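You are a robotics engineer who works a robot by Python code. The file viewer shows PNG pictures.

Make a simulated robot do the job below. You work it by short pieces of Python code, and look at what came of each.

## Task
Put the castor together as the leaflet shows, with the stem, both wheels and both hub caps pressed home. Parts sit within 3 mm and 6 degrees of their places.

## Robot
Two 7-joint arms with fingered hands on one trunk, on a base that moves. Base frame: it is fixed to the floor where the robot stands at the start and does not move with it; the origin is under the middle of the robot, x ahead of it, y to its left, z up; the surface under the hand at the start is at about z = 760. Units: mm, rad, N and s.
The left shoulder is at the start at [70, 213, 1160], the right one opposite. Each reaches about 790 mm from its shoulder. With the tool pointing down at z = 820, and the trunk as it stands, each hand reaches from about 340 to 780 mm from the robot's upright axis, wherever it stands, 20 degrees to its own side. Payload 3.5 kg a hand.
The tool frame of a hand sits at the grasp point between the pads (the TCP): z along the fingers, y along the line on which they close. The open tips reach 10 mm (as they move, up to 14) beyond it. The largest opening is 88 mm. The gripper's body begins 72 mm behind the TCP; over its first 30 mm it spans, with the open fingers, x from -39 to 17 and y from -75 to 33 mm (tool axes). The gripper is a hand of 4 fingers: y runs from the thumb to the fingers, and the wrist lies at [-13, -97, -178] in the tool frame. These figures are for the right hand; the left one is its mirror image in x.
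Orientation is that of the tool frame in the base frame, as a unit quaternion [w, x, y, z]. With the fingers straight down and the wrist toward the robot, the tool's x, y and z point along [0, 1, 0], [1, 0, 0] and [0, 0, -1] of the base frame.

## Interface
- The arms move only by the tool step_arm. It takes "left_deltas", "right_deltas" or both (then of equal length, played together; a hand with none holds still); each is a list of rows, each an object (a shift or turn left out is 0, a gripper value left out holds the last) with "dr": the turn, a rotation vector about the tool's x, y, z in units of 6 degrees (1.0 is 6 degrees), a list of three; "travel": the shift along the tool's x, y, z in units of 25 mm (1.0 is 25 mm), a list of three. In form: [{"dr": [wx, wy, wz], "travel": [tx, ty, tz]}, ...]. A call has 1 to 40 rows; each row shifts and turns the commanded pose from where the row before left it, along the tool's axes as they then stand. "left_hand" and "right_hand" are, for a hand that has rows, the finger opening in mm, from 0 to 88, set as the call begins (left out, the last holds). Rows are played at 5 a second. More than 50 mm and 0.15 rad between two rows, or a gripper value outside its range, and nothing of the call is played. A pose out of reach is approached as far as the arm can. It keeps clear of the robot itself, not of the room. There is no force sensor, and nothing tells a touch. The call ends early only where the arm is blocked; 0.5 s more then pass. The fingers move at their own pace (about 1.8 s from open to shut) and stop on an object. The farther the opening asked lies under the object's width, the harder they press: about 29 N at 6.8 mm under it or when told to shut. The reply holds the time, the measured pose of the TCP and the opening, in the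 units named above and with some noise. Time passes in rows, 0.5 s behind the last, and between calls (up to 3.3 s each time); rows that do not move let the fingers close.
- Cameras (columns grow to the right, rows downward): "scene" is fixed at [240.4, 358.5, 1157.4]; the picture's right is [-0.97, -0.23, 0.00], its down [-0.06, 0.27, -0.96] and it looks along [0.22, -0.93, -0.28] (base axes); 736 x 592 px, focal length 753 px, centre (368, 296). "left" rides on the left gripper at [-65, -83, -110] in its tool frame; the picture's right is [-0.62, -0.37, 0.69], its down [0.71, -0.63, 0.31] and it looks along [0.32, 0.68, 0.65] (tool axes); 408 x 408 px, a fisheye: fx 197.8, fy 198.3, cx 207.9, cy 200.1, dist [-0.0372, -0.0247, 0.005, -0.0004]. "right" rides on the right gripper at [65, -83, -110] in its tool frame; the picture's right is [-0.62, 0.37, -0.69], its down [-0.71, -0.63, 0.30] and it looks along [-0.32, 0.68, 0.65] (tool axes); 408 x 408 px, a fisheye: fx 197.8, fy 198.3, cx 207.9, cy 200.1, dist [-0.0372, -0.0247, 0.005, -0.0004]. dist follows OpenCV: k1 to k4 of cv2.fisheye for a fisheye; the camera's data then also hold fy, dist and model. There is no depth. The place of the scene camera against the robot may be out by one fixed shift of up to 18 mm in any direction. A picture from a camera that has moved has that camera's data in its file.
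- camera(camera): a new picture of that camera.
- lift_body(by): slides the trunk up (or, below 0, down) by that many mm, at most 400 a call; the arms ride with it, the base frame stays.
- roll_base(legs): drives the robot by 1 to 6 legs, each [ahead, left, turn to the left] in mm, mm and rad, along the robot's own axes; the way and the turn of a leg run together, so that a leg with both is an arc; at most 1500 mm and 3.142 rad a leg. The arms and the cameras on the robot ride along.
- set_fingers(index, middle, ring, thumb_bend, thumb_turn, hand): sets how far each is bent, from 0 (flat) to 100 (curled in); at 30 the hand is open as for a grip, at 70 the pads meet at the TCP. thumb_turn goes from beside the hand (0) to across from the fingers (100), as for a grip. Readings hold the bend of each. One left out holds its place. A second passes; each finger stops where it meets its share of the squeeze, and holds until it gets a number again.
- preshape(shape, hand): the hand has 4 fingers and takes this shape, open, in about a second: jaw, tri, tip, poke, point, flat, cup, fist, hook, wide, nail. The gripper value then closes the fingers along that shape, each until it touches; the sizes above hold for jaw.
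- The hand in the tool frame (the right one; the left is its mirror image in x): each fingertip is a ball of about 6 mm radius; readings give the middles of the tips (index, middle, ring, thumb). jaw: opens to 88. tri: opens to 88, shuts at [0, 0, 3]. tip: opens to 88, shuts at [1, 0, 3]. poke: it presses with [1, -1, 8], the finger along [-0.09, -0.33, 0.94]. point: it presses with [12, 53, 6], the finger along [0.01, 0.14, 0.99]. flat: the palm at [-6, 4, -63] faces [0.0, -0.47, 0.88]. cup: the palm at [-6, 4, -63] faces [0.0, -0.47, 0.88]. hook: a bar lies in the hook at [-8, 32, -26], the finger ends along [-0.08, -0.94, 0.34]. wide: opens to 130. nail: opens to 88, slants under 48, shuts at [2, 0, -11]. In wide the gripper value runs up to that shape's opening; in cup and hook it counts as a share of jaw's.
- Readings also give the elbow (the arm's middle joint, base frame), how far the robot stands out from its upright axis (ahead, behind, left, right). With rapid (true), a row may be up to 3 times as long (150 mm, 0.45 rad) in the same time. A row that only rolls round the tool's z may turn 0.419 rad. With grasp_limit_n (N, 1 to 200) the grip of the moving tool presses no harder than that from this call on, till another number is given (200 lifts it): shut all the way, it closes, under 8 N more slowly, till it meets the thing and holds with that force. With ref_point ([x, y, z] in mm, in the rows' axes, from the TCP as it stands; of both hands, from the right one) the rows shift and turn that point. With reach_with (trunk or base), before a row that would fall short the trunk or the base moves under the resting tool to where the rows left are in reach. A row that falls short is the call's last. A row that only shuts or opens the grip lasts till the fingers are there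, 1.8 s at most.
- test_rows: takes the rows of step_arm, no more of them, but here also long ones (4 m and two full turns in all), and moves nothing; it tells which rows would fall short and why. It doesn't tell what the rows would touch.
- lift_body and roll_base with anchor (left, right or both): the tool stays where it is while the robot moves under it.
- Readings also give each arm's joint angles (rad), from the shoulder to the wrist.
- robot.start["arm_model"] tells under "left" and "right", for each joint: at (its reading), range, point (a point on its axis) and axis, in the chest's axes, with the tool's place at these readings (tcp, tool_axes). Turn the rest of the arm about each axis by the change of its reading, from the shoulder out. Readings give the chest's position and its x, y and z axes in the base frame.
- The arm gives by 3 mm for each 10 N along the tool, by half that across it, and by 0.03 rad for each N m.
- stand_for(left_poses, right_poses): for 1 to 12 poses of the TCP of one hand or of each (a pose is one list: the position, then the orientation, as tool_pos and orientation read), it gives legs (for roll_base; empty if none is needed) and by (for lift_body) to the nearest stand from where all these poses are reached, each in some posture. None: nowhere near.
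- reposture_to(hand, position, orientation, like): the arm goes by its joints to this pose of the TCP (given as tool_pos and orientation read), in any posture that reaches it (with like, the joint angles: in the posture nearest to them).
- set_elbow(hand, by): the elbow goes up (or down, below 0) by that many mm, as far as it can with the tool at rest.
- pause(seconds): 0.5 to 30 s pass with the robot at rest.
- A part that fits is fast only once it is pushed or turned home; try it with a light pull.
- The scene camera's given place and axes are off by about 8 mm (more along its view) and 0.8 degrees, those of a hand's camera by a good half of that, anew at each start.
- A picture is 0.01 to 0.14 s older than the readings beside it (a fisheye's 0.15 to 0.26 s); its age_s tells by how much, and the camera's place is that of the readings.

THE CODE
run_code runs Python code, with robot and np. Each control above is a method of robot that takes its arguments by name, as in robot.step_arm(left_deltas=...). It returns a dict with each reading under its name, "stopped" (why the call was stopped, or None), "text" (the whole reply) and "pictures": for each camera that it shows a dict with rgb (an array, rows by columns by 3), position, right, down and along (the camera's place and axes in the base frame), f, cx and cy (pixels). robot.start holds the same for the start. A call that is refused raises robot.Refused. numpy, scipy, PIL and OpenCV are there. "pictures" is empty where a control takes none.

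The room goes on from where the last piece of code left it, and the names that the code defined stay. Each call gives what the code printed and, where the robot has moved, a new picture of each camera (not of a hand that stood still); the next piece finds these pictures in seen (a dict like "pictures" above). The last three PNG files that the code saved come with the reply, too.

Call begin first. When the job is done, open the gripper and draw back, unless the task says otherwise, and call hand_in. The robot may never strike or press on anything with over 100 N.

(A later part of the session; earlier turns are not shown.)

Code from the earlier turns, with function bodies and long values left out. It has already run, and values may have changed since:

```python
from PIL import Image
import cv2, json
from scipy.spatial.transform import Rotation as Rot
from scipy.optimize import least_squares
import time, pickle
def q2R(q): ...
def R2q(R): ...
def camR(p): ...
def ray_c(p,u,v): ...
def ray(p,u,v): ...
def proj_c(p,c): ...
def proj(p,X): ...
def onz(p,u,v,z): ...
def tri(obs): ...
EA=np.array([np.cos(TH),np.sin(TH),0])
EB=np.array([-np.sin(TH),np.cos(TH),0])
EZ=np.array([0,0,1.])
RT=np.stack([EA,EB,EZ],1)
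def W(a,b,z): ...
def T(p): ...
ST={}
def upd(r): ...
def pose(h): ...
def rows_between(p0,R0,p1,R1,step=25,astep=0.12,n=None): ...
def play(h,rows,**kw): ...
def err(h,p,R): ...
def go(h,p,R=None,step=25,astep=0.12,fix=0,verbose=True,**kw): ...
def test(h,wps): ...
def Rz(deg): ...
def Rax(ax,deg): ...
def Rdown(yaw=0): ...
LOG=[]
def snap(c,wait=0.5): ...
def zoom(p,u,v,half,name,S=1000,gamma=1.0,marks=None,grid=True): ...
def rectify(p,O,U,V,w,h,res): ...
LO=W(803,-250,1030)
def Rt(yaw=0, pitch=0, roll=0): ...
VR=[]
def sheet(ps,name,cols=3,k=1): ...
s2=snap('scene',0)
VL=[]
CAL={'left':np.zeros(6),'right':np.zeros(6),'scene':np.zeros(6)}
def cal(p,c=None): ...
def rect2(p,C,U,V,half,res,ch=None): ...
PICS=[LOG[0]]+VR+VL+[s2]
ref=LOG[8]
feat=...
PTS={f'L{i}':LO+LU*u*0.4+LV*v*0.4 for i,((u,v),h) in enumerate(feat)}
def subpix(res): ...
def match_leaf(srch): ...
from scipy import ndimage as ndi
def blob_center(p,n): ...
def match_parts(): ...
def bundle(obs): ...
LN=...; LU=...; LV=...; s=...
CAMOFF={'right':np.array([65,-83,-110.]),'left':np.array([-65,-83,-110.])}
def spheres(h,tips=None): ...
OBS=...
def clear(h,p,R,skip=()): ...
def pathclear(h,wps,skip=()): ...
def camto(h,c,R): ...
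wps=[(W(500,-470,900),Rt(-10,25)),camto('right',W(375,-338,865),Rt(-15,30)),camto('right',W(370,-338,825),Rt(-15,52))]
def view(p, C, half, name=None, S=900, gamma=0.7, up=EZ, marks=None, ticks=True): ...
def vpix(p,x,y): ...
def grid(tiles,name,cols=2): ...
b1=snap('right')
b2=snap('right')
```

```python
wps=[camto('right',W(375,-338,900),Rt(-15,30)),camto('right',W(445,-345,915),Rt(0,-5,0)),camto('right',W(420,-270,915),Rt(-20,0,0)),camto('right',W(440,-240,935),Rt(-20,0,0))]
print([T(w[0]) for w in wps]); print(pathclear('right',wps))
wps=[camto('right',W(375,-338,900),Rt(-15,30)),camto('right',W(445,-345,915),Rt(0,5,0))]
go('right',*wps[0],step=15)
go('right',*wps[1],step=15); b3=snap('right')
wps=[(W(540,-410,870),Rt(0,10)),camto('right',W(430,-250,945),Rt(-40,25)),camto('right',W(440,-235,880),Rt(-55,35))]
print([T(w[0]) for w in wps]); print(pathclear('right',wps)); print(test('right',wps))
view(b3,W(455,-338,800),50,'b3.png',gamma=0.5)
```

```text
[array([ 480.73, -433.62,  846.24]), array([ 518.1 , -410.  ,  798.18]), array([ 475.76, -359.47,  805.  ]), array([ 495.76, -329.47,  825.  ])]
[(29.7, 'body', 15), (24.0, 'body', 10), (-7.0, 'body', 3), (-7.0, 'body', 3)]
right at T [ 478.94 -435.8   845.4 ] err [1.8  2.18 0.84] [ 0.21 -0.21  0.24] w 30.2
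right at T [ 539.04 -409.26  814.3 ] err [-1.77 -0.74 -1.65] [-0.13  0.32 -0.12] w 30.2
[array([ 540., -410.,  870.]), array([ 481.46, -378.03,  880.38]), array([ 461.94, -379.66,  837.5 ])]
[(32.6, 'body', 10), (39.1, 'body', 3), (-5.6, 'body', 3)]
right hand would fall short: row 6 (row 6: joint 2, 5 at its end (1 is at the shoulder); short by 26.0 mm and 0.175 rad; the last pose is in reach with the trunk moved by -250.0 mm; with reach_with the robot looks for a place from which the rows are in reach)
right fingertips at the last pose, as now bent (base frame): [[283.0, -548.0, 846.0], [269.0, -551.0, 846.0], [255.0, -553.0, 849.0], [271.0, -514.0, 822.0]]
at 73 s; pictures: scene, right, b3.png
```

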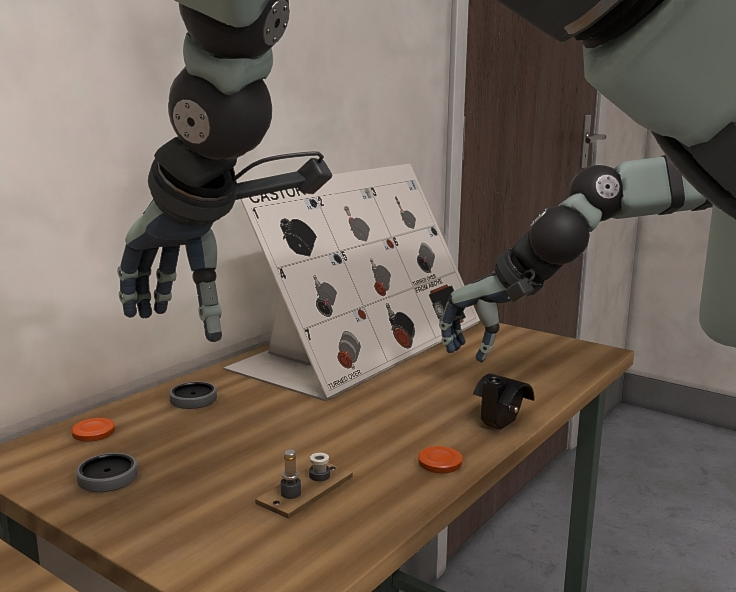

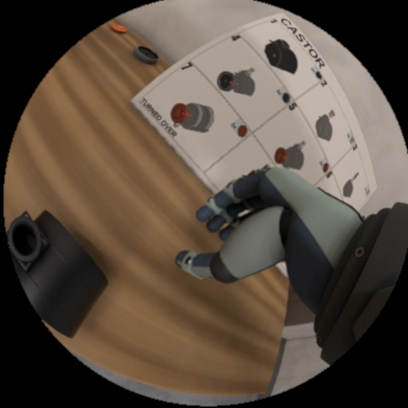

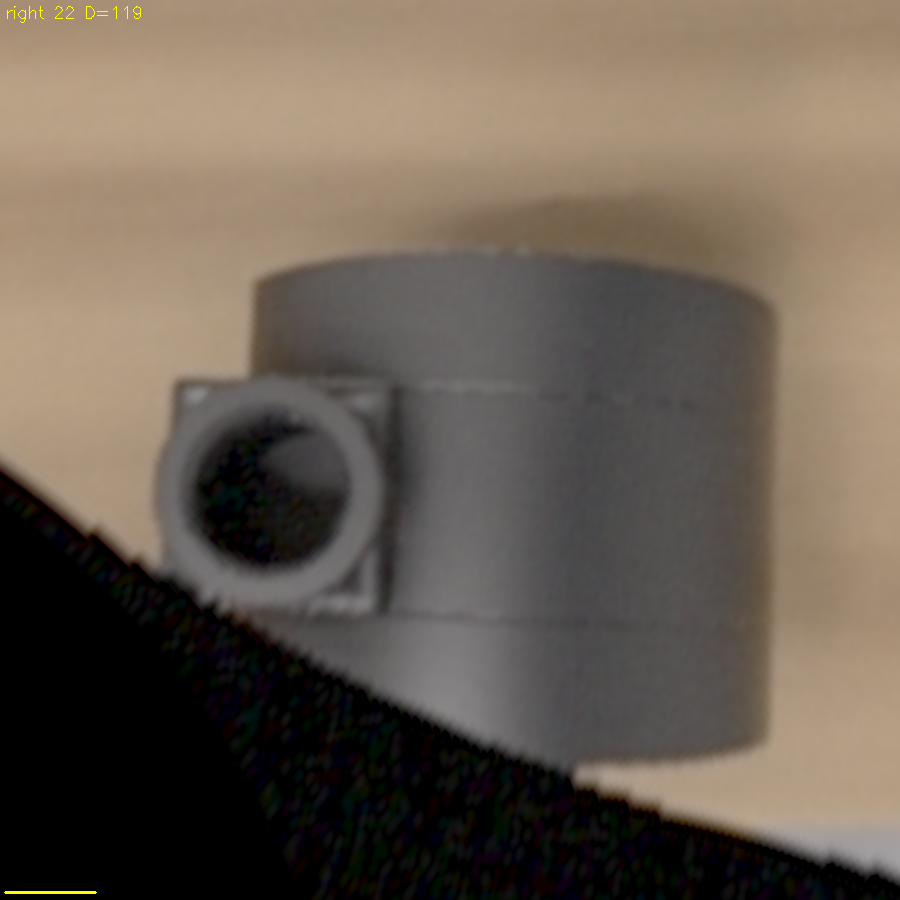

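```python
go('left',W(560,120,1000),Rt(0))
wps=[(W(540,-410,870),Rt(0,10)),camto('right',W(440,-240,930),Rt(-25,15)),camto('right',W(420,-215,900),Rt(-5,15)),camto('right',W(440,-110,870),Rt(0,32)),camto('right',W(445,-90,845),Rt(0,45))]
print([T(w[0]) for w in wps]); pc=pathclear('right',wps); print(pc); tt=test('right',wps); print(tt)
if 'every row' in tt and min(pc)[0]>10:
    go('right',*wps[0]); go('right',*wps[1]); b4=snap('right')
    go('right',*wps[2],step=15); b5=snap('right')
    go('right',*wps[3],step=15); h1=snap('right')
    go('right',*wps[4],step=10); h2=snap('right')
    grid([view(b4,W(455,-338,795),50,S=700,gamma=0.5),view(b5,PTS['cap1'],30,S=700)],'b4.png')
    view(h1,W(529,-76,785),45,'h1.png'); view(h2,W(529,-76,785),45,'h2.png')
```

```text
left at T [557.94 122.26 999.5 ] err [ 2.06 -2.26  0.5 ] [-0.13  0.19  0.37] w 87.5
[array([ 540., -410.,  870.]), array([ 510.99, -344.82,  845.23]), array([ 522.56, -289.22,  815.23]), array([ 568.68, -175.  ,  820.7 ]), array([ 581.47, -155.  ,  825.91])]
[(33.2, 'body', 10), (8.5, 'body', 3), (-1.2, 'body', 3), (8.5, 'body', 10), (26.5, 'holder', 10)]
every row is in reach
right fingertips at the last pose, as now bent (base frame): [[491.0, -374.0, 835.0], [486.0, -386.0, 835.0], [479.0, -399.0, 838.0], [460.0, -366.0, 805.0]]
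at 74 s; pictures: scene, left
```

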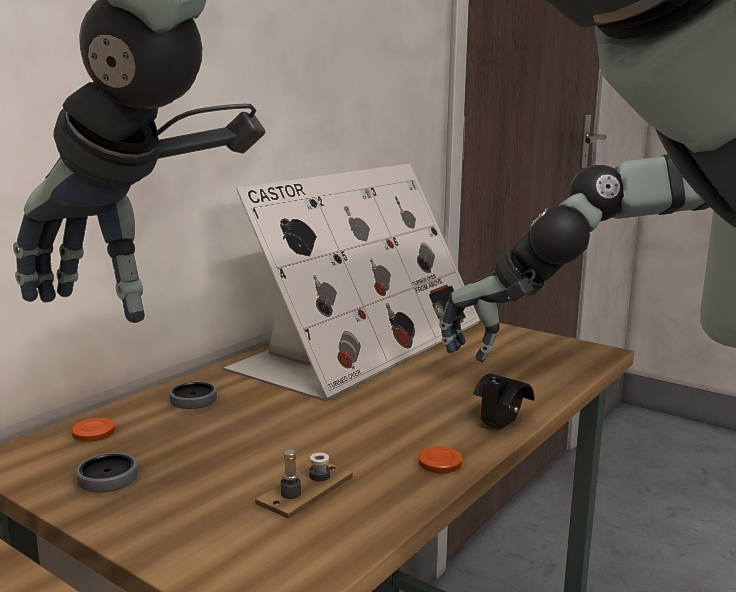

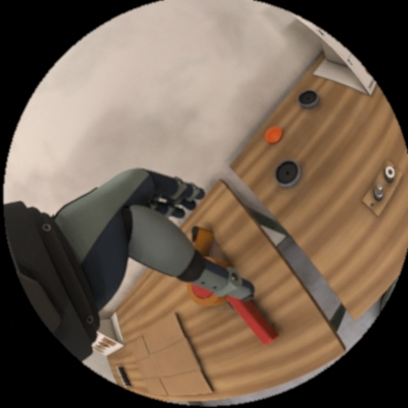

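```python
def safe(h,wps,m=12,skip=()):
    pc=pathclear(h,wps,skip); tt=test(h,wps); ok='every row' in tt and min(pc)[0]>m
    if not ok: print('NOT OK',[T(w[0]) for w in wps],pc,tt)
    return ok
wps=[(W(540,-410,870),Rt(0,10)),camto('right',W(440,-240,945),Rt(-25,15)),camto('right',W(430,-170,930),Rt(0,20)),camto('right',W(440,-105,870),Rt(0,32)),camto('right',W(445,-90,845),Rt(0,45))]
if safe('right',wps):
    go('right',*wps[0]); go('right',*wps[1]); b4=snap('right')
    go('right',*wps[2],step=15); b5=snap('right')
    go('right',*wps[3],step=15); h1=snap('right')
    go('right',*wps[4],step=10); h2=snap('right')
    grid([view(b4,W(455,-338,795),50,S=700,gamma=0.5),view(b5,PTS['cap1'],30,S=700)],'b4.png')
    view(h1,W(529,-76,785),45,'h1.png'); view(h2,W(529,-76,785),45,'h2.png')
```

```text
right at T [ 540.85 -408.15  868.2 ] err [-0.85 -1.85  1.8 ] [-0.06 -0.47 -0.29] w 30.2
right at T [ 509.91 -345.16  862.  ] err [ 1.08  0.33 -1.77] [-0.02  0.35  0.29] w 30.2
right at T [ 547.41 -234.28  852.7 ] err [-1.8  -0.72  2.32] [ 0.24 -0.1  -0.31] w 30.2
right at T [ 568.73 -173.05  818.8 ] err [-0.05  3.05  1.9 ] [-0.2  -0.01  0.16] w 30.2
right at T [ 580.17 -153.86  826.7 ] err [ 1.3  -1.14 -0.79] [-0.12  0.23  0.13] w 30.2
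at 88 s; pictures: scene, right, b4.png, h1.png, h2.png
```

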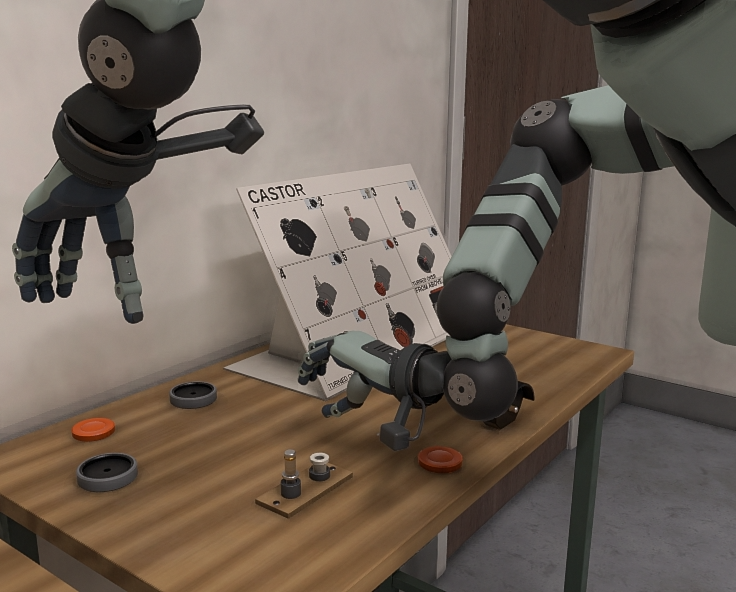

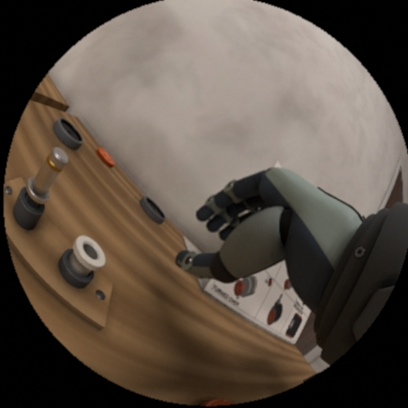

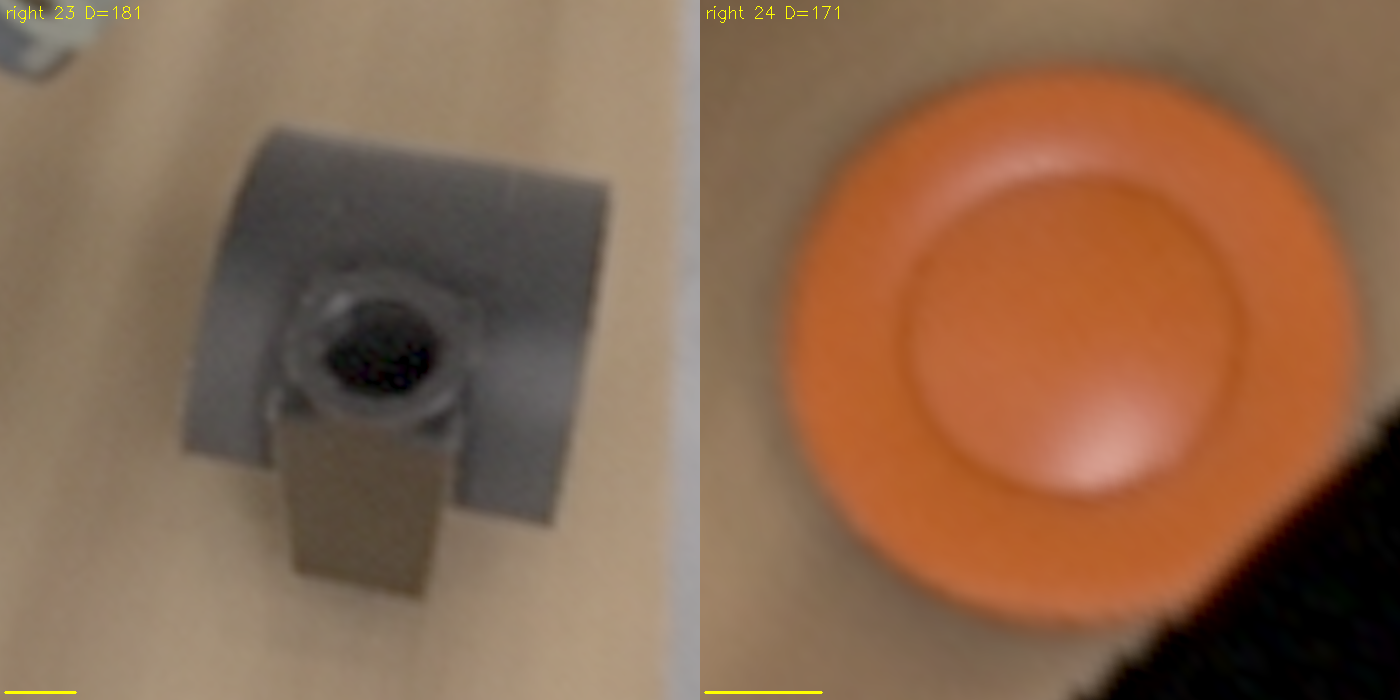

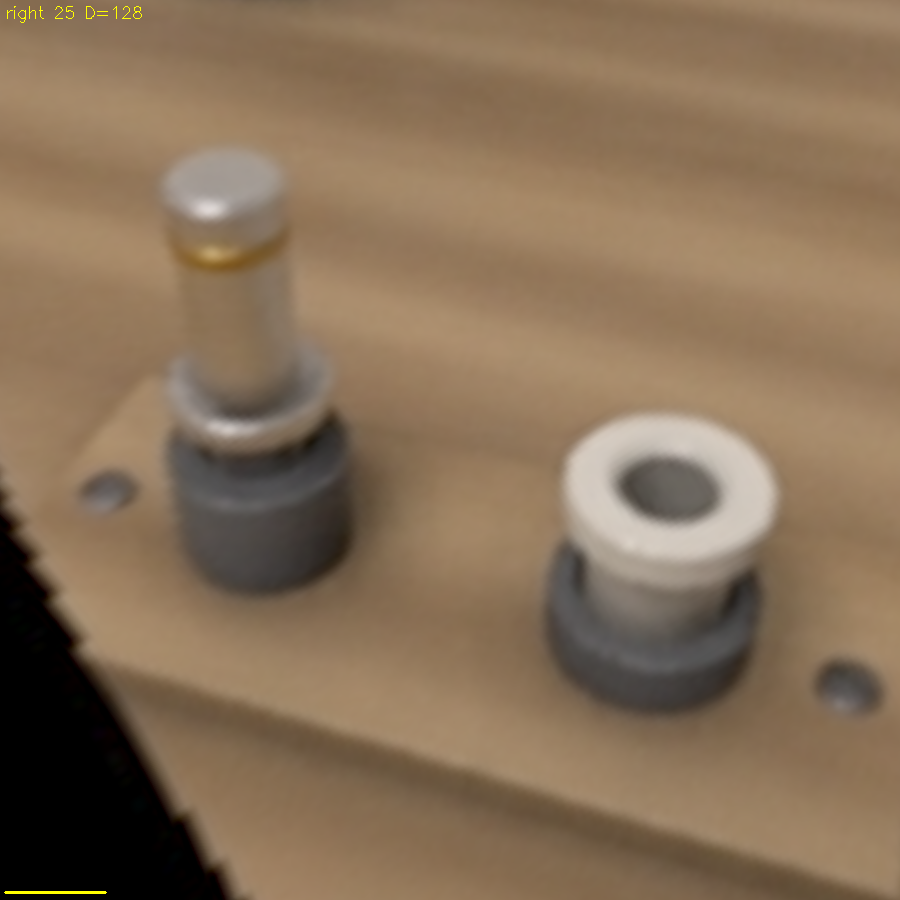

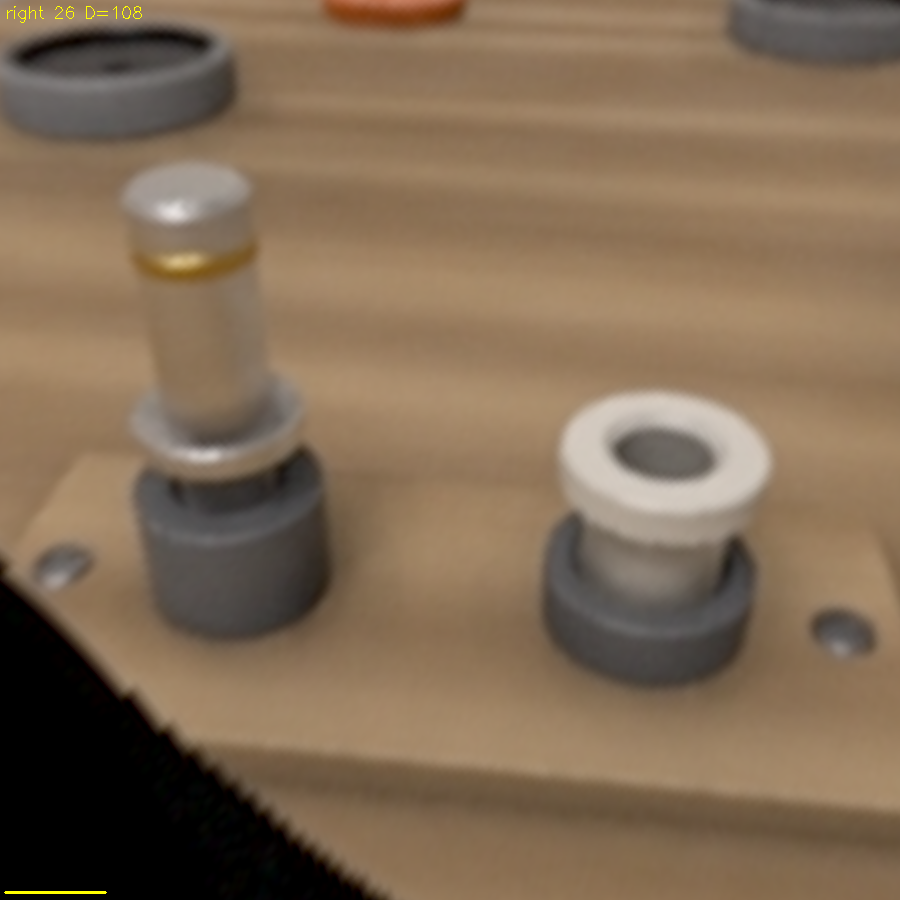

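```python
def tv(*a):
    X,e=tri([(cal(p),*vpix(p,x,y)) for p,x,y in a]); return X,e
Q={}
for n,a in {'axle':[(b1,508,707),(b2,499,664)],'hoodF':[(b1,175,640),(b2,130,515),(b4,552,526)],'blkF':[(b1,146,353),(b2,139,230),(b4,463,428)],'blkR':[(b1,396,357),(b2,388,236),(b3,378,608)],'ring':[(b1,284,265),(b2,283,182),(b3,270,489),(b4,378,343)],'webBR':[(b1,618,745),(b2,630,784)],'webFL':[(b1,232,686),(b4,422,598)],'webR':[(b1,806,620),(b2,826,590)],'axbase':[(b1,507,632),(b2,497,603)],
 'stemtop':[(h1,223,180),(h2,186,192)],'sleevetop':[(h1,671,486),(h2,665,453)],'collar':[(h1,248,385),(h2,217,415)],'scr1':[(h1,108,491),(h2,63,567)],'scr2':[(h1,848,686),(h2,843,633)]}.items():
    X,e=tv(*a); Q[n]=X; print(n,T(X),e)
def vplane(p,x,y,P0_,N):
    o,d=ray(cal(p),*vpix(p,x,y)); return o+d*((P0_-o)@N)/(d@N)
print('hood far front corner',T(vplane(b4,184,450,Q['hoodF'],EZ)))
print('web far front low',T(vplane(b4,294,572,Q['webFL'],EZ)))
```

```text
axle [ 427.08 -342.49  784.87] [0.2, 0.2]
hoodF [ 424.74 -313.98  799.45] [0.3, 0.4, 0.5]
blkF [ 437.39 -313.59  819.45] [0.2, 0.6, 0.7]
blkR [ 438.72 -332.83  818.16] [0.4, 0.3, 0.5]
ring [ 449.23 -322.92  821.22] [0.9, 0.7, 0.7, 0.3]
webBR [ 435.23 -356.67  764.32] [0.2, 0.2]
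webFL [ 439.86 -312.55  770.96] [0.2, 0.2]
webR [ 434.61 -372.64  787.52] [0.4, 0.4]
axbase [ 435.37 -342.83  785.62] [0.4, 0.4]
stemtop [533.01 -51.02 808.67] [0.5, 0.5]
sleevetop [533.39 -97.57 783.55] [0.2, 0.2]
collar [532.81 -50.9  783.92] [0.6, 0.6]
scr1 [535.44 -26.58 757.49] [0.3, 0.3]
scr2 [ 532.95 -119.29  761.93] [0.1, 0.1]
hood far front corner [ 473.36 -315.94  799.45]
web far front low [ 459.05 -313.11  770.96]
at 88 s; pictures: none, as the robot has not moved
```

```python
from matplotlib.path import Path as MPath
```

```text
Traceback (most recent call last):
  File "code17", line 2, in <module>
    from matplotlib.path import Path as MPath
ModuleNotFoundError: No module named 'matplotlib'
at 88 s; pictures: none, as the robot has not moved
```

```python
def inpoly(P,x,y,m=0.2):
    # convex polygon, either winding
    P=np.array(P,float); c=P.mean(0); ok=np.ones(x.shape,bool)
    for a,b in zip(P,np.roll(P,-1,0)):
        n=np.array([b[1]-a[1],a[0]-b[0]]); n/=np.linalg.norm(n)
        if n@(c-a)<0: n=-n
        ok&=((x-a[0])*n[0]+(y-a[1])*n[1])>m
    return ok
def seg(a,b,n):
    a,b=np.array(a,float),np.array(b,float); t=(np.arange(n)+0.7)/(n+0.4)
    return a+t[:,None]*(b-a),np.tile((b-a)/np.linalg.norm(b-a),(n,1))
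def arc(c,e1,e2,r,a0=0,a1=360,n=40):
    t=np.radians(a0+(a1-a0)*(np.arange(n)+0.5)/n); c,e1,e2=[np.array(v,float) for v in(c,e1,e2)]
    return c+r*(np.cos(t)[:,None]*e1+np.sin(t)[:,None]*e2),-np.sin(t)[:,None]*e1+np.cos(t)[:,None]*e2
def cylsil(c,ax,r,h0,h1,cam,n=8):
    c,ax=np.array(c,float),np.array(ax,float); d=cam-c; d=d-ax*(d@ax); D=np.linalg.norm(d)
    if D<=r+0.1: D=r+0.1
    e1=d/max(np.linalg.norm(d),1e-9); e2=np.cross(ax,e1); ca=r/D; sa=np.sqrt(1-ca*ca)
    return [seg(c+r*(ca*e1+s*sa*e2)+ax*h0,c+r*(ca*e1+s*sa*e2)+ax*h1,n) for s in(1,-1)]
X_,Y_,Z_=np.eye(3)
# body frame: x forward (socket side), y along axle, z up; origin axle centre
BD=dict(Ro=30.5,Ri=28,hw=24.3,a0=29,a1=180,bf=30,br=9,bw=11,bt=33.5,so=19.5,rr=11,rt=36,rh=8.3,w1=-14,u2=18,wb=-25,u3=-14,u4=-30,w4=1,ar=3,al=22.5)
def body_model(g,cam):
    E=[]
    for s in(1,-1):
        y=s*g['hw']
        E+=[arc([0,y,0],X_,Z_,g['Ro'],g['a0'],g['a1'],30),arc([0,y,0],X_,Z_,g['Ri'],g['a0'],g['a1'],30)]
        for a,y0 in((g['a0'],g['bw']),(g['a1'],g['bw'])):
            e=np.array([np.cos(np.radians(a)),0,np.sin(np.radians(a))])
            E+=[seg(e*g['Ro']+Y_*y,e*g['Ro']+Y_*s*y0,6),seg(e*g['Ro']+Y_*y,e*g['Ri']+Y_*y,2)]
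        y=s*g['bw']; pl=[(g['br'],g['bt']),(g['bf'],g['bt']),(g['bf'],g['w1']),(g['u2'],g['wb']),(g['u3'],g['wb']),(g['u4'],g['w4'])]
        for (a,b),(c,d) in zip(pl[:-1],pl[1:]): E.append(seg([a,y,b],[c,y,d],12))
        E.append(arc([0,s*(g['al']-0.8),0],X_,Z_,g['ar'],n=16))
    for a,b in pl[1:5]: E.append(seg([a,-g['bw'],b],[a,g['bw'],b],8))
    E+=cylsil([0,0,0],Y_,g['Ro'],-g['hw'],g['hw'],cam,14)
    E+=[arc([g['so'],0,g['rt']],X_,Y_,g['rr'],n=30),arc([g['so'],0,g['rt']],X_,Y_,g['rh'],n=30)]
    return np.vstack([e[0] for e in E]),np.vstack([e[1] for e in E])
def body_in(g,P,m=0.2):
    x,y,z=P[...,0],P[...,1],P[...,2]; r=np.hypot(x,z); an=np.degrees(np.arctan2(z,x)); an=np.where(an<-90,an+360,an)
    hood=(r<g['Ro']-m)&((r>g['Ri']+m)|(abs(y)<g['bw']-m))&(abs(y)<g['hw']-m)&(an>g['a0']+.5)&(an<g['a1']-.5)
    web=inpoly([(g['br'],g['bt']),(g['bf'],g['bt']),(g['bf'],g['w1']),(g['u2'],g['wb']),(g['u3'],g['wb']),(g['u4'],g['w4'])],x,z,m)&(abs(y)<g['bw']-m)
    ring=(np.hypot(x-g['so'],y)<g['rr']-m)&(z<g['rt']-m)&(z>g['bt']-2)
    ax=(r<g['ar']-m)&(abs(y)<g['al']-1-m)
    return hood|web|ring|ax
def body_ok(g,P):
    x,y,z=P.T; r=np.hypot(x,z); an=np.degrees(np.arctan2(z,x)); an=np.where(an<-90,an+360,an)
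    return ~((abs(r-g['Ro'])<1e-6)&((an<g['a0']-.01)|(an>g['a1']+.01)))
class Part:
    def __init__(s,g,model,inside,p,R,ok=None): s.g=dict(g); s.model=model; s.inside=inside; s.p=np.array(p,float); s.R=np.array(R,float); s.ok=ok
    def pts(s,cam):
        P,Tn=s.model(s.g,s.R.T@(cam-s.p)); return s.p+P@s.R.T,Tn@s.R.T
    def contains(s,X): return s.inside(s.g,(X-s.p)@s.R)
    def copy(s): return Part(s.g,s.model,s.inside,s.p,s.R,s.ok)
def hand_caps(st,h):
    p=np.array(st[h+'_tool_pos']); R=q2R(st[h+'_orientation']); out=[]
    for i,t in enumerate(np.array(st[h+'_fingertips'],float)):
        base=np.array([t[0],max(t[1],10)+18,-32]) if i<3 else np.array([t[0],min(t[1],-10)-14,-34])
        out.append((p+R@t,p+R@base,8.0))
    return out
def incaps(caps,X):
    o=np.zeros(X.shape[:-1],bool)
    for a,b,r in caps:
        d=b-a; t=np.clip((X-a)@d/(d@d),0,1); o|=np.linalg.norm(X-a-t[...,None]*d,axis=-1)<r+2.5*t
    return o
def visible(part,p,others=(),hands=True):
    q=cal(p); cam=q['position']; X,Tn=part.pts(cam)
    d=cam-X; D=np.linalg.norm(d,axis=1); d/=D[:,None]
    ts=np.concatenate([np.arange(0.3,12,0.4),np.arange(12,75,1.0)]); S=X[:,None]+d[:,None]*ts[None,:,None]
    hid=part.contains(S)
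    for o in others: hid|=o.contains(S)
    if hands and 'st' in p:
        for h in('left','right'): hid|=incaps(hand_caps(p['st'],h),S)
    v=~hid.any(1)
    if part.ok: v&=part.ok(part.g,(X-part.p)@part.R)
    uv=proj(q,X)
    if p['cam']!='scene': v&=np.hypot(uv[:,0]-207.9,uv[:,1]-200.1)<198
    H_,W_=p['rgb'].shape[:2]; v&=(uv[:,0]>4)&(uv[:,1]>4)&(uv[:,0]<W_-5)&(uv[:,1]<H_-5)
    if 'mask' in p:
        ii=np.clip(uv.round().astype(int),0,[W_-1,H_-1]); v&=~p['mask'][ii[:,1],ii[:,0]]
    return v
def edges(p,uv,nr,rng,thr):
    if '_f' not in p: p['_f']=cv2.GaussianBlur((p['rgb'].astype(np.float32)/255)**0.85*255,(0,0),0.5)
    ts=np.arange(-rng-0.5,rng+0.51,0.25); tg=np.stack([-nr[:,1],nr[:,0]],1); pr=0
    for k in(-0.7,0,0.7):
        S=(uv[:,None]+nr[:,None]*ts[None,:,None]+k*tg[:,None])
        pr=pr+np.stack([ndi.map_coordinates(p['_f'][...,c],[S[...,1],S[...,0]],order=1,mode='nearest') for c in range(3)],-1)/3
    gm=np.linalg.norm(pr[:,4:]-pr[:,:-4],axis=2); tt=ts[2:-2]
    pk=np.zeros_like(gm,bool); pk[:,1:-1]=(gm[:,1:-1]>=gm[:,2:])&(gm[:,1:-1]>gm[:,:-2])
    sc_=gm*pk*np.exp(-0.5*(tt/(0.7*rng))**2); j=np.clip(sc_.argmax(1),1,len(tt)-2); i=np.arange(len(j))
    a,b,c=gm[i,j-1],gm[i,j],gm[i,j+1]; off=tt[j]+0.25*np.clip(0.5*(a-c)/np.minimum(a-2*b+c,-1e-6),-1,1)
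    return off,np.where((sc_.max(1)>0)&(b>thr),np.clip(b/20,0,1),0)
def fit(part,pics,dof='xyzabc',shape=(),rngs=(4,3,2,1.5,1.5),thr=4,others=(),nuis=0.0,prior=None,verbose=True,hands=True):
    # dof: x,y,z shifts along table a,b,z ; a,b,c turns about them
    idx=['xyzabc'.index(c) for c in dof]; nd=len(idx); ns=len(shape); npic=len(pics)
    nz=np.zeros((npic,6)); pin,Rin=part.p.copy(),part.R.copy()
    for rng in rngs:
        data=[]
        for k,p in enumerate(pics):
            q=cal(p,CAL[p['cam']]+nz[k]); v=visible(part,p,others,hands); X,Tn=part.pts(q['position']); 
            if v.sum()==0: data.append(None); continue
            uv=proj(q,X[v]); t=proj(q,X[v]+0.2*Tn[v])-uv; L=np.linalg.norm(t,axis=1); t/=L[:,None]+1e-12; nr=np.stack([-t[:,1],t[:,0]],1)
            off,w=edges(p,uv,nr,rng,thr); w=w*(L>0.25*np.median(L)); data.append((v,uv+nr*off[:,None],nr,np.sqrt(w)))
        p0,R0,g0=part.p.copy(),part.R.copy(),dict(part.g)
        def setx(x):
            d=np.zeros(6); d[idx]=x[:nd]; part.p=p0+RT@d[:3]; part.R=Rot.from_rotvec(RT@np.radians(d[3:])).as_matrix()@R0
            for n,v_ in zip(shape,x[nd:nd+ns]): part.g[n]=g0[n]+v_
        def f(x):
            setx(x); out=[]
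            for k,(p,dd) in enumerate(zip(pics,data)):
                if dd is None: continue
                v,e,nr,w=dd; z=x[nd+ns+6*k:nd+ns+6*k+6] if nuis else np.zeros(6)
                q=cal(p,CAL[p['cam']]+z); X,_=part.pts(q['position']); out.append(((proj(q,X[v])-e)*nr).sum(1)*w)
            return np.concatenate(out)
        def F(x):
            r=f(x); r=np.sign(r)*np.sqrt(2*0.25*np.log1p(r*r/0.25)/2)
            ex=[x[:nd+ns]*0.03]
            if nuis: ex.append((x[nd+ns:].reshape(-1,6)/np.array([.4,.4,.4,2,2,2])/nuis*0.6).ravel())
            if prior: ex.append(np.atleast_1d(prior(part)))
            return np.concatenate([r]+ex)
        x0=np.concatenate([np.zeros(nd+ns),nz.ravel() if nuis else []])
        s=least_squares(F,x0,max_nfev=12,diff_step=None); r=f(s.x)
        if nuis: nz=s.x[nd+ns:].reshape(-1,6)
    for k,p in enumerate(pics): p['_nz']=nz[k]
    sd=np.sqrt(np.diag(np.linalg.pinv(s.jac.T@s.jac)))[:nd]*0.6
    if verbose: print('fit T',T(part.p),'moved',T(part.p-pin),'turn',T(np.degrees(Rot.from_matrix(part.R@Rin.T).as_rotvec())),'sd',sd,'n',int((r!=0).sum()),'med|r| %.2f'%np.median(abs(r[r!=0])),{n:round(part.g[n],2) for n in shape})
    return part
def show(parts,p,C=None,half=45,S=700,gamma=0.55,others=(),name=None):
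    parts=parts if isinstance(parts,(list,tuple)) else [parts]; q=cal(p); mk=[]
    cols=[(0,255,0),(255,0,255),(0,255,255),(255,255,0),(255,0,0),(0,0,255),(255,255,255)]
    for i,pt in enumerate(parts):
        v=visible(pt,p,[o for o in parts if o is not pt]+list(others)); X=pt.pts(q['position'])[0][v]
        if len(X): mk.append((np.vstack([X]*9) if len(X)<9 else X,cols[i]))
    return view(p,parts[0].p if C is None else C,half,name,S,gamma,marks=mk)
def Rbody(yaw): return Rz(yaw)@np.stack([EB,-EA,EZ],1)
body=Part(BD,body_model,body_in,W(449,-342.7,785),Rbody(-2),body_ok)
BP=[b1,b2,b3,b4,LOG[3],LOG[17],LOG[18],LOG[15],s2]
fit(body,BP,dof='xyzc',rngs=(5,4))
fit(body,BP,dof='xyzc',shape=list(BD),rngs=(5,4,3,2),nuis=1)
grid([show(body,p,C=W(449,-342,793)) for p in BP[:4]],'f.png')
```

```text
fit T [ 448.42 -342.33  785.61] moved [-0.58  0.37  0.61] turn [ 0.    0.   -0.92] sd [0.05 0.05 0.03 0.13] n 1820 med|r| 0.97 {}
fit T [ 448.6  -343.17  781.51] moved [ 0.18 -0.84 -4.11] turn [0.   0.   0.13] sd [0.19 0.21 0.32 0.09] n 1744 med|r| 0.21 {'Ro': np.float64(33.7), 'Ri': np.float64(31.02), 'hw': np.float64(24.71), 'a0': np.float64(30.87), 'a1': np.float64(174.64), 'bf': np.float64(31.14), 'br': np.float64(-9.16), 'bw': np.float64(10.26), 'bt': np.float64(36.77), 'so': np.float64(20.86), 'rr': np.float64(10.81), 'rt': np.float64(39.24), 'rh': np.float64(7.11), 'w1': np.float64(-10.61), 'u2': np.float64(19.5), 'wb': np.float64(-21.7), 'u3': np.float64(-13.54), 'u4': np.float64(-22.41), 'w4': np.float64(-11.48), 'ar': np.float64(3.59), 'al': np.float64(19.63)}
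at 88 s; pictures: f.png
```

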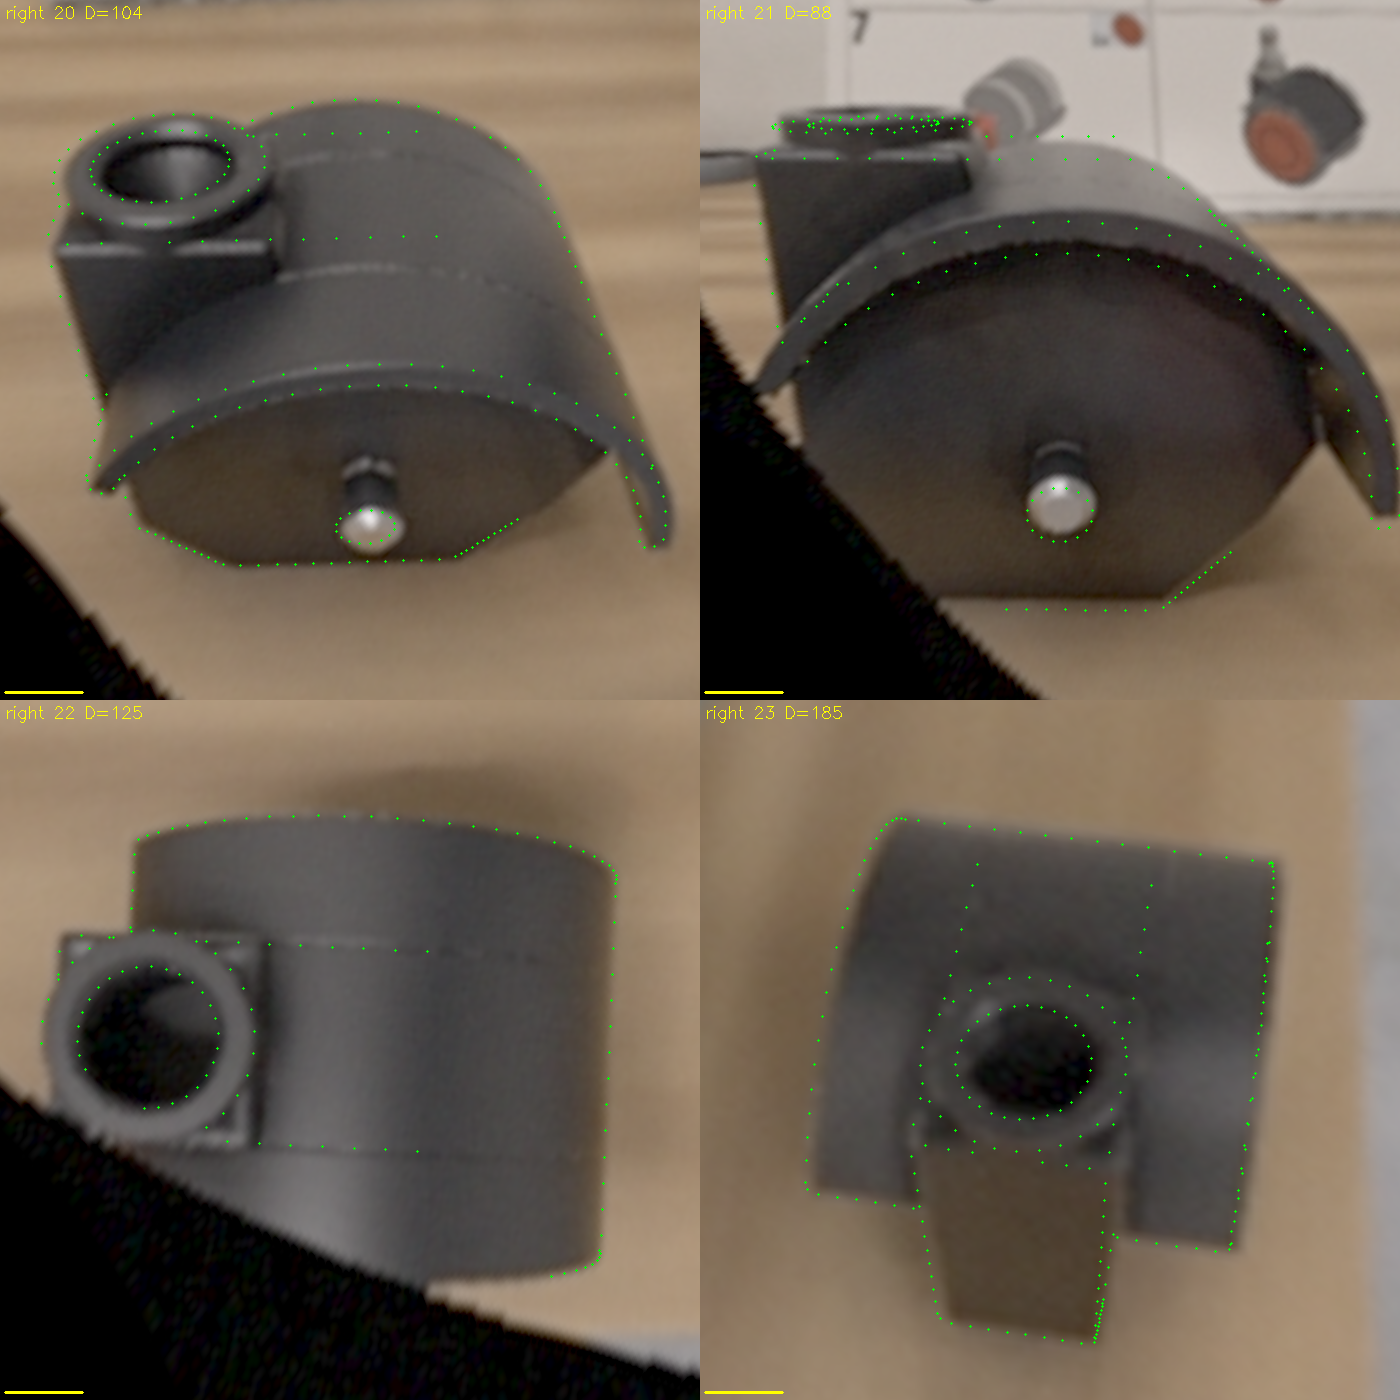

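```python
def bundle2(obs,sig=(0.4,1.5)):
    names=sorted({o[1] for o in obs}); cams=['left','right','scene']; by={}
    for p,n,uv in obs: by.setdefault(p['id'],[p,[],[]]); by[p['id']][1].append(names.index(n)); by[p['id']][2].append(uv)
    B=list(by.values()); N=18+3*len(names)
    x0=np.concatenate([CAL[c] for c in cams]+[PTS[n] for n in names]+[np.zeros(6*len(B))])
    def posed(p,c,z):
        q=cal(p,c)
        if p['cam']=='scene': return q
        tcp=np.array(p['st'][p['cam']+'_tool_pos']); dR=Rot.from_rotvec(z[3:]/1000).as_matrix()
        q['position']=tcp+z[:3]+dR@(q['position']-tcp)
        for k in('right','down','along'): q[k]=dR@q[k]
        return q
    def f(x):
        X=x[18:N].reshape(-1,3); Z=x[N:].reshape(-1,6); out=[]
        for (p,idx,uv),z in zip(B,Z):
            k=cams.index(p['cam']); r=(proj(posed(p,x[6*k:6*k+6],z),X[idx])-np.array(uv))/0.12
            w=np.array([0.5 if names[i][0]!='L' else 1 for i in idx])[:,None]; r=(r*w).ravel()
            out.append(np.sign(r)*np.sqrt(4*np.log1p(r*r/4)))
        out.append(x[:18]/np.array([5,5,5,9,9,9]*2+[15]*6)); out.append((Z/np.repeat(sig,3)).ravel())
        return np.concatenate(out)
    s=least_squares(f,x0,max_nfev=25)
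    for k,c in enumerate(cams): CAL[c]=s.x[6*k:6*k+6].copy()
    for i,n in enumerate(names): PTS[n]=s.x[18+3*i:21+3*i].copy()
    for (p,idx,uv),z in zip(B,s.x[N:].reshape(-1,6)): print(p['id'],p['cam'],len(idx),T(z[:3]),T(z[3:]))
    print(CAL,'cost',s.cost,len(obs)*2); print(np.sqrt(np.diag(np.linalg.inv(s.jac.T@s.jac))[:18]))
    for n in names:
        if n[0]!='L': print(n,T(PTS[n]))
PICS=[LOG[0]]+VR+VL+[s2,b1,b2,b3,b4,b5,h1,h2]
obs=match_leaf(5)+[o for o in match_parts() if not(o[0] in [] )] if False else match_leaf(5)+match_parts()
def steep(o):
    d=PTS[o[1]]-o[0]['position']; return o[1][0]=='L' or abs(d[2])/np.linalg.norm(d)>0.35
obs=[o for o in obs if steep(o)]
t=time.time(); bundle2(obs); print(time.time()-t)
```

```text
1 right 14 [-0.37  0.33 -0.16] [0.81 0.03 0.87]
2 right 8 [ 0.73 -0.74 -0.32] [-1.29  1.47 -0.81]
3 right 3 [-0.78  0.18  0.04] [0.37 0.35 1.05]
5 right 5 [-0.15 -0.97 -0.22] [ 0.32 -0.41 -1.62]
7 right 7 [-0.26  0.19 -0.08] [ 0.57  1.25 -1.18]
8 right 18 [-0.35 -0.05 -0.46] [1.13 1.28 0.17]
9 right 8 [ 0.28 -0.47  0.45] [-0.63 -1.12  0.05]
13 left 18 [-0.1  -1.12  0.31] [-0.76 -0.19 -1.29]
14 left 13 [ 0.72  0.02 -0.16] [ 0.12 -0.6   0.31]
15 left 19 [0.06 0.7  0.12] [-0.7  -1.37  3.19]
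18 left 16 [ 0.41 -0.13 -0.11] [ 0.54 -0.74 -0.22]
20 right 15 [-0.01  0.17  0.39] [-0.05 -1.27  0.03]
21 right 12 [-0.63 -0.14 -0.32] [-1.61 -0.53 -1.73]
23 right 14 [0.55 0.4  0.08] [-0.12 -0.1   0.05]
24 right 3 [0.4  0.83 0.38] [0.15 0.21 1.13]
22 right 12 [ 0.37 -0.58  0.62] [ 0.89 -1.38 -1.13]
19 left 11 [-0.35  0.07  0.1 ] [-0.75  0.16 -0.52]
10 scene 14 [-0.  0.  0.] [-0.  0. -0.]
0 right 9 [ 0.09  0.09 -0.21] [0.05 0.79 0.21]
17 left 14 [0.31 0.08 0.05] [ 1.68 -0.11 -0.15]
16 left 9 [-0.7   0.67  0.19] [-0.16  0.96  0.46]
6 right 4 [ 0.65  0.36 -0.12] [-0.04 -0.59  0.85]
11 left 3 [-0.23 -0.29 -0.12] [-0.64  0.63 -1.05]
12 left 3 [ 0.04 -0.21 -0.04] [-0.24  0.44 -0.15]
4 right 2 [-0.13 -0.06  0.05] [ 0.11 -0.02 -0.42]
25 right 1 [-0.41  0.75 -0.34] [-0.03 -0.01  0.02]
26 right 1 [-0.12 -0.1  -0.16] [-0.18 -0.05  0.16]
{'left': array([ 1.73,  2.38, -3.39,  7.01, -3.54,  4.15]), 'right': array([ 2.32,  0.13, -1.69,  0.53, -0.76,  5.14]), 'scene': array([ 10.09,   6.87, -12.7 ,   9.02, -12.89, -12.13])} cost 111.74107250899009 512
[0.49 0.4  0.34 1.1  1.27 0.84 0.39 0.38 0.3  1.   1.07 0.76 1.16 1.41 1.08 1.38 1.15 1.25]
cap1 [ 452.13 -208.19  764.49]
cap2 [811.34 -16.18 765.78]
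sleeve [528.26 -96.33 787.22]
wA [706.93  35.72 766.7 ]
wB [ 796.68 -152.44  767.03]
19.64219903945923
at 88 s; pictures: none, as the robot has not moved
```

```python
body.g.update(br=10.3,u4=-31,w4=2,al=20.5,ar=3.3)
fit(body,BP,dof='xyzc',shape=[k for k in BD if k not in('br','u4')],rngs=(3,2,1.5),nuis=1)
def rev_model(g,cam):
    E=[]
    for r,h0,h1,n in g['cyl'](g):
        if n: E+=cylsil([0,0,0],Z_,r,h0,h1,cam,n)
    for r,h,n in g['circ'](g): E.append(arc([0,0,h],X_,Y_,r,n=n))
    return np.vstack([e[0] for e in E]),np.vstack([e[1] for e in E])
def rev_in(g,P,m=0.15):
    r=np.hypot(P[...,0],P[...,1]); z=P[...,2]; o=np.zeros(r.shape,bool)
    for R_,h0,h1,n in g['cyl'](g): o|=(r<R_-m)&(z>h0+m*0.5)&(z<h1-m*0.5)
    for R_,h0,h1 in g.get('void',lambda g:[])(g): o&=~((r<R_+m)&(z>h0-m)&(z<h1+m))
    return o
SL=dict(rf=10,tf=4,rs=7,L=23,rb=4.7,cyl=lambda g:[(g['rf'],-g['tf'],0,3),(g['rs'],-g['L'],-g['tf'],10)],circ=lambda g:[(g['rf'],-0.3,30),(g['rf'],-g['tf'],30),(g['rb'],-0.8,20),(g['rs'],-g['L']+0.5,24)],void=lambda g:[(g['rb']+0.5,-30,1)])
SM=dict(ru=5.5,Lu=24,rc=8,tc=3,rp=4,Lp=20,cyl=lambda g:[(g['ru'],-g['Lu'],0,12),(g['rc'],-g['Lu']-g['tc'],-g['Lu'],2),(g['rp'],-g['Lu']-g['tc']-g['Lp'],-g['Lu']-g['tc'],10)],circ=lambda g:[(g['ru'],-0.5,20),(g['rc'],-g['Lu']-0.4,26),(g['rc'],-g['Lu']-g['tc']+0.4,26),(g['rp'],-g['Lu']-g['tc']-g['Lp']+0.5,16)])
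HO=dict(r=10.5,h=8,cyl=lambda g:[(g['r'],-g['h']-5,0,0),(g['r'],-g['h'],-0.1,4)],circ=lambda g:[(g['r'],-0.3,30),(g['r'],-g['h'],30)])
sleeve=Part(SL,rev_model,rev_in,W(528.3,-96.3,787.2),RT)
hs=Part(HO,rev_model,rev_in,W(528.3,-96.3,773),RT)
HP=[h1,h2,LOG[5],LOG[6],LOG[7],LOG[4],LOG[12],LOG[13],LOG[14],LOG[15],LOG[16],s2]
fit(hs,HP,dof='xyz',shape=['r','h'],others=[sleeve],nuis=1,rngs=(3,2,1.5))
fit(sleeve,HP,dof='xyzab',shape=['rf','tf','rs','rb'],others=[hs],nuis=1,rngs=(3,2,1.5))
X,e=tri([(cal(h1),*vpix(h1,223,180)),(cal(h2),*vpix(h2,186,192)),(cal(s2),290,453),(cal(LOG[13]),(1314-979)/1.2,262/1.2),(cal(LOG[15]),(812-490)/1.2,(903-490)/1.2)]); print(T(X),e)
stem=Part(SM,rev_model,rev_in,X,RT)
ht=Part(dict(HO,r=9.5,h=14),rev_model,rev_in,X-EZ*32,RT)
fit(ht,HP,dof='xyz',shape=['r','h'],others=[stem],nuis=1,rngs=(3,2,1.5))
fit(stem,HP,dof='xyzab',shape=['ru','Lu','rc','tc','rp'],others=[ht],nuis=1,rngs=(3,2,1.5))
grid([show([sleeve,stem,hs,ht],p,C=W(529,-74,788),half=40,gamma=0.8) for p in [h1,h2,LOG[14],s2]],'f.png')
```

```text
fit T [ 448.28 -342.66  782.21] moved [-0.32  0.51  0.7 ] turn [ 0.  0. -0.] sd [0.19 0.21 0.32 0.09] n 1724 med|r| 0.20 {'Ro': np.float64(33.65), 'Ri': np.float64(31.05), 'hw': np.float64(24.7), 'a0': np.float64(30.74), 'a1': np.float64(174.64), 'bf': np.float64(31.28), 'bw': np.float64(10.29), 'bt': np.float64(35.59), 'so': np.float64(20.87), 'rr': np.float64(10.77), 'rt': np.float64(39.03), 'rh': np.float64(7.05), 'w1': np.float64(-10.47), 'u2': np.float64(19.6), 'wb': np.float64(-21.63), 'u3': np.float64(-14.55), 'w4': np.float64(1.0), 'ar': np.float64(3.59), 'al': np.float64(19.58)}
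fit T [528.68 -96.1  773.03] moved [0.38 0.2  0.03] turn [0. 0. 0.] sd [0.27 0.2  0.47] n 475 med|r| 0.19 {'r': np.float64(11.08), 'h': np.float64(7.2)}
fit T [528.36 -96.39 787.61] moved [ 0.06 -0.09  0.41] turn [-0.29 -0.99 -0.  ] sd [0.25 0.19 0.41 0.45 0.64] n 826 med|r| 0.17 {'rf': np.float64(9.87), 'tf': np.float64(3.47), 'rs': np.float64(7.07), 'rb': np.float64(4.66)}
[528.19 -52.49 810.27] [1.7, 0.7, 1.1, 1.4, 0.3]
fit T [527.68 -52.12 779.  ] moved [-0.52  0.37  0.73] turn [0. 0. 0.] sd [0.27 0.26 0.47] n 490 med|r| 0.20 {'r': np.float64(9.99), 'h': np.float64(13.07)}
fit T [527.45 -52.28 811.38] moved [-0.74  0.21  1.11] turn [ 0.2  -0.63 -0.  ] sd [0.25 0.24 0.36 0.23 0.26] n 898 med|r| 0.18 {'ru': np.float64(5.25), 'Lu': np.float64(24.85), 'rc': np.float64(8.67), 'tc': np.float64(0.81), 'rp': np.float64(4.82)}
at 88 s; pictures: f.png
```

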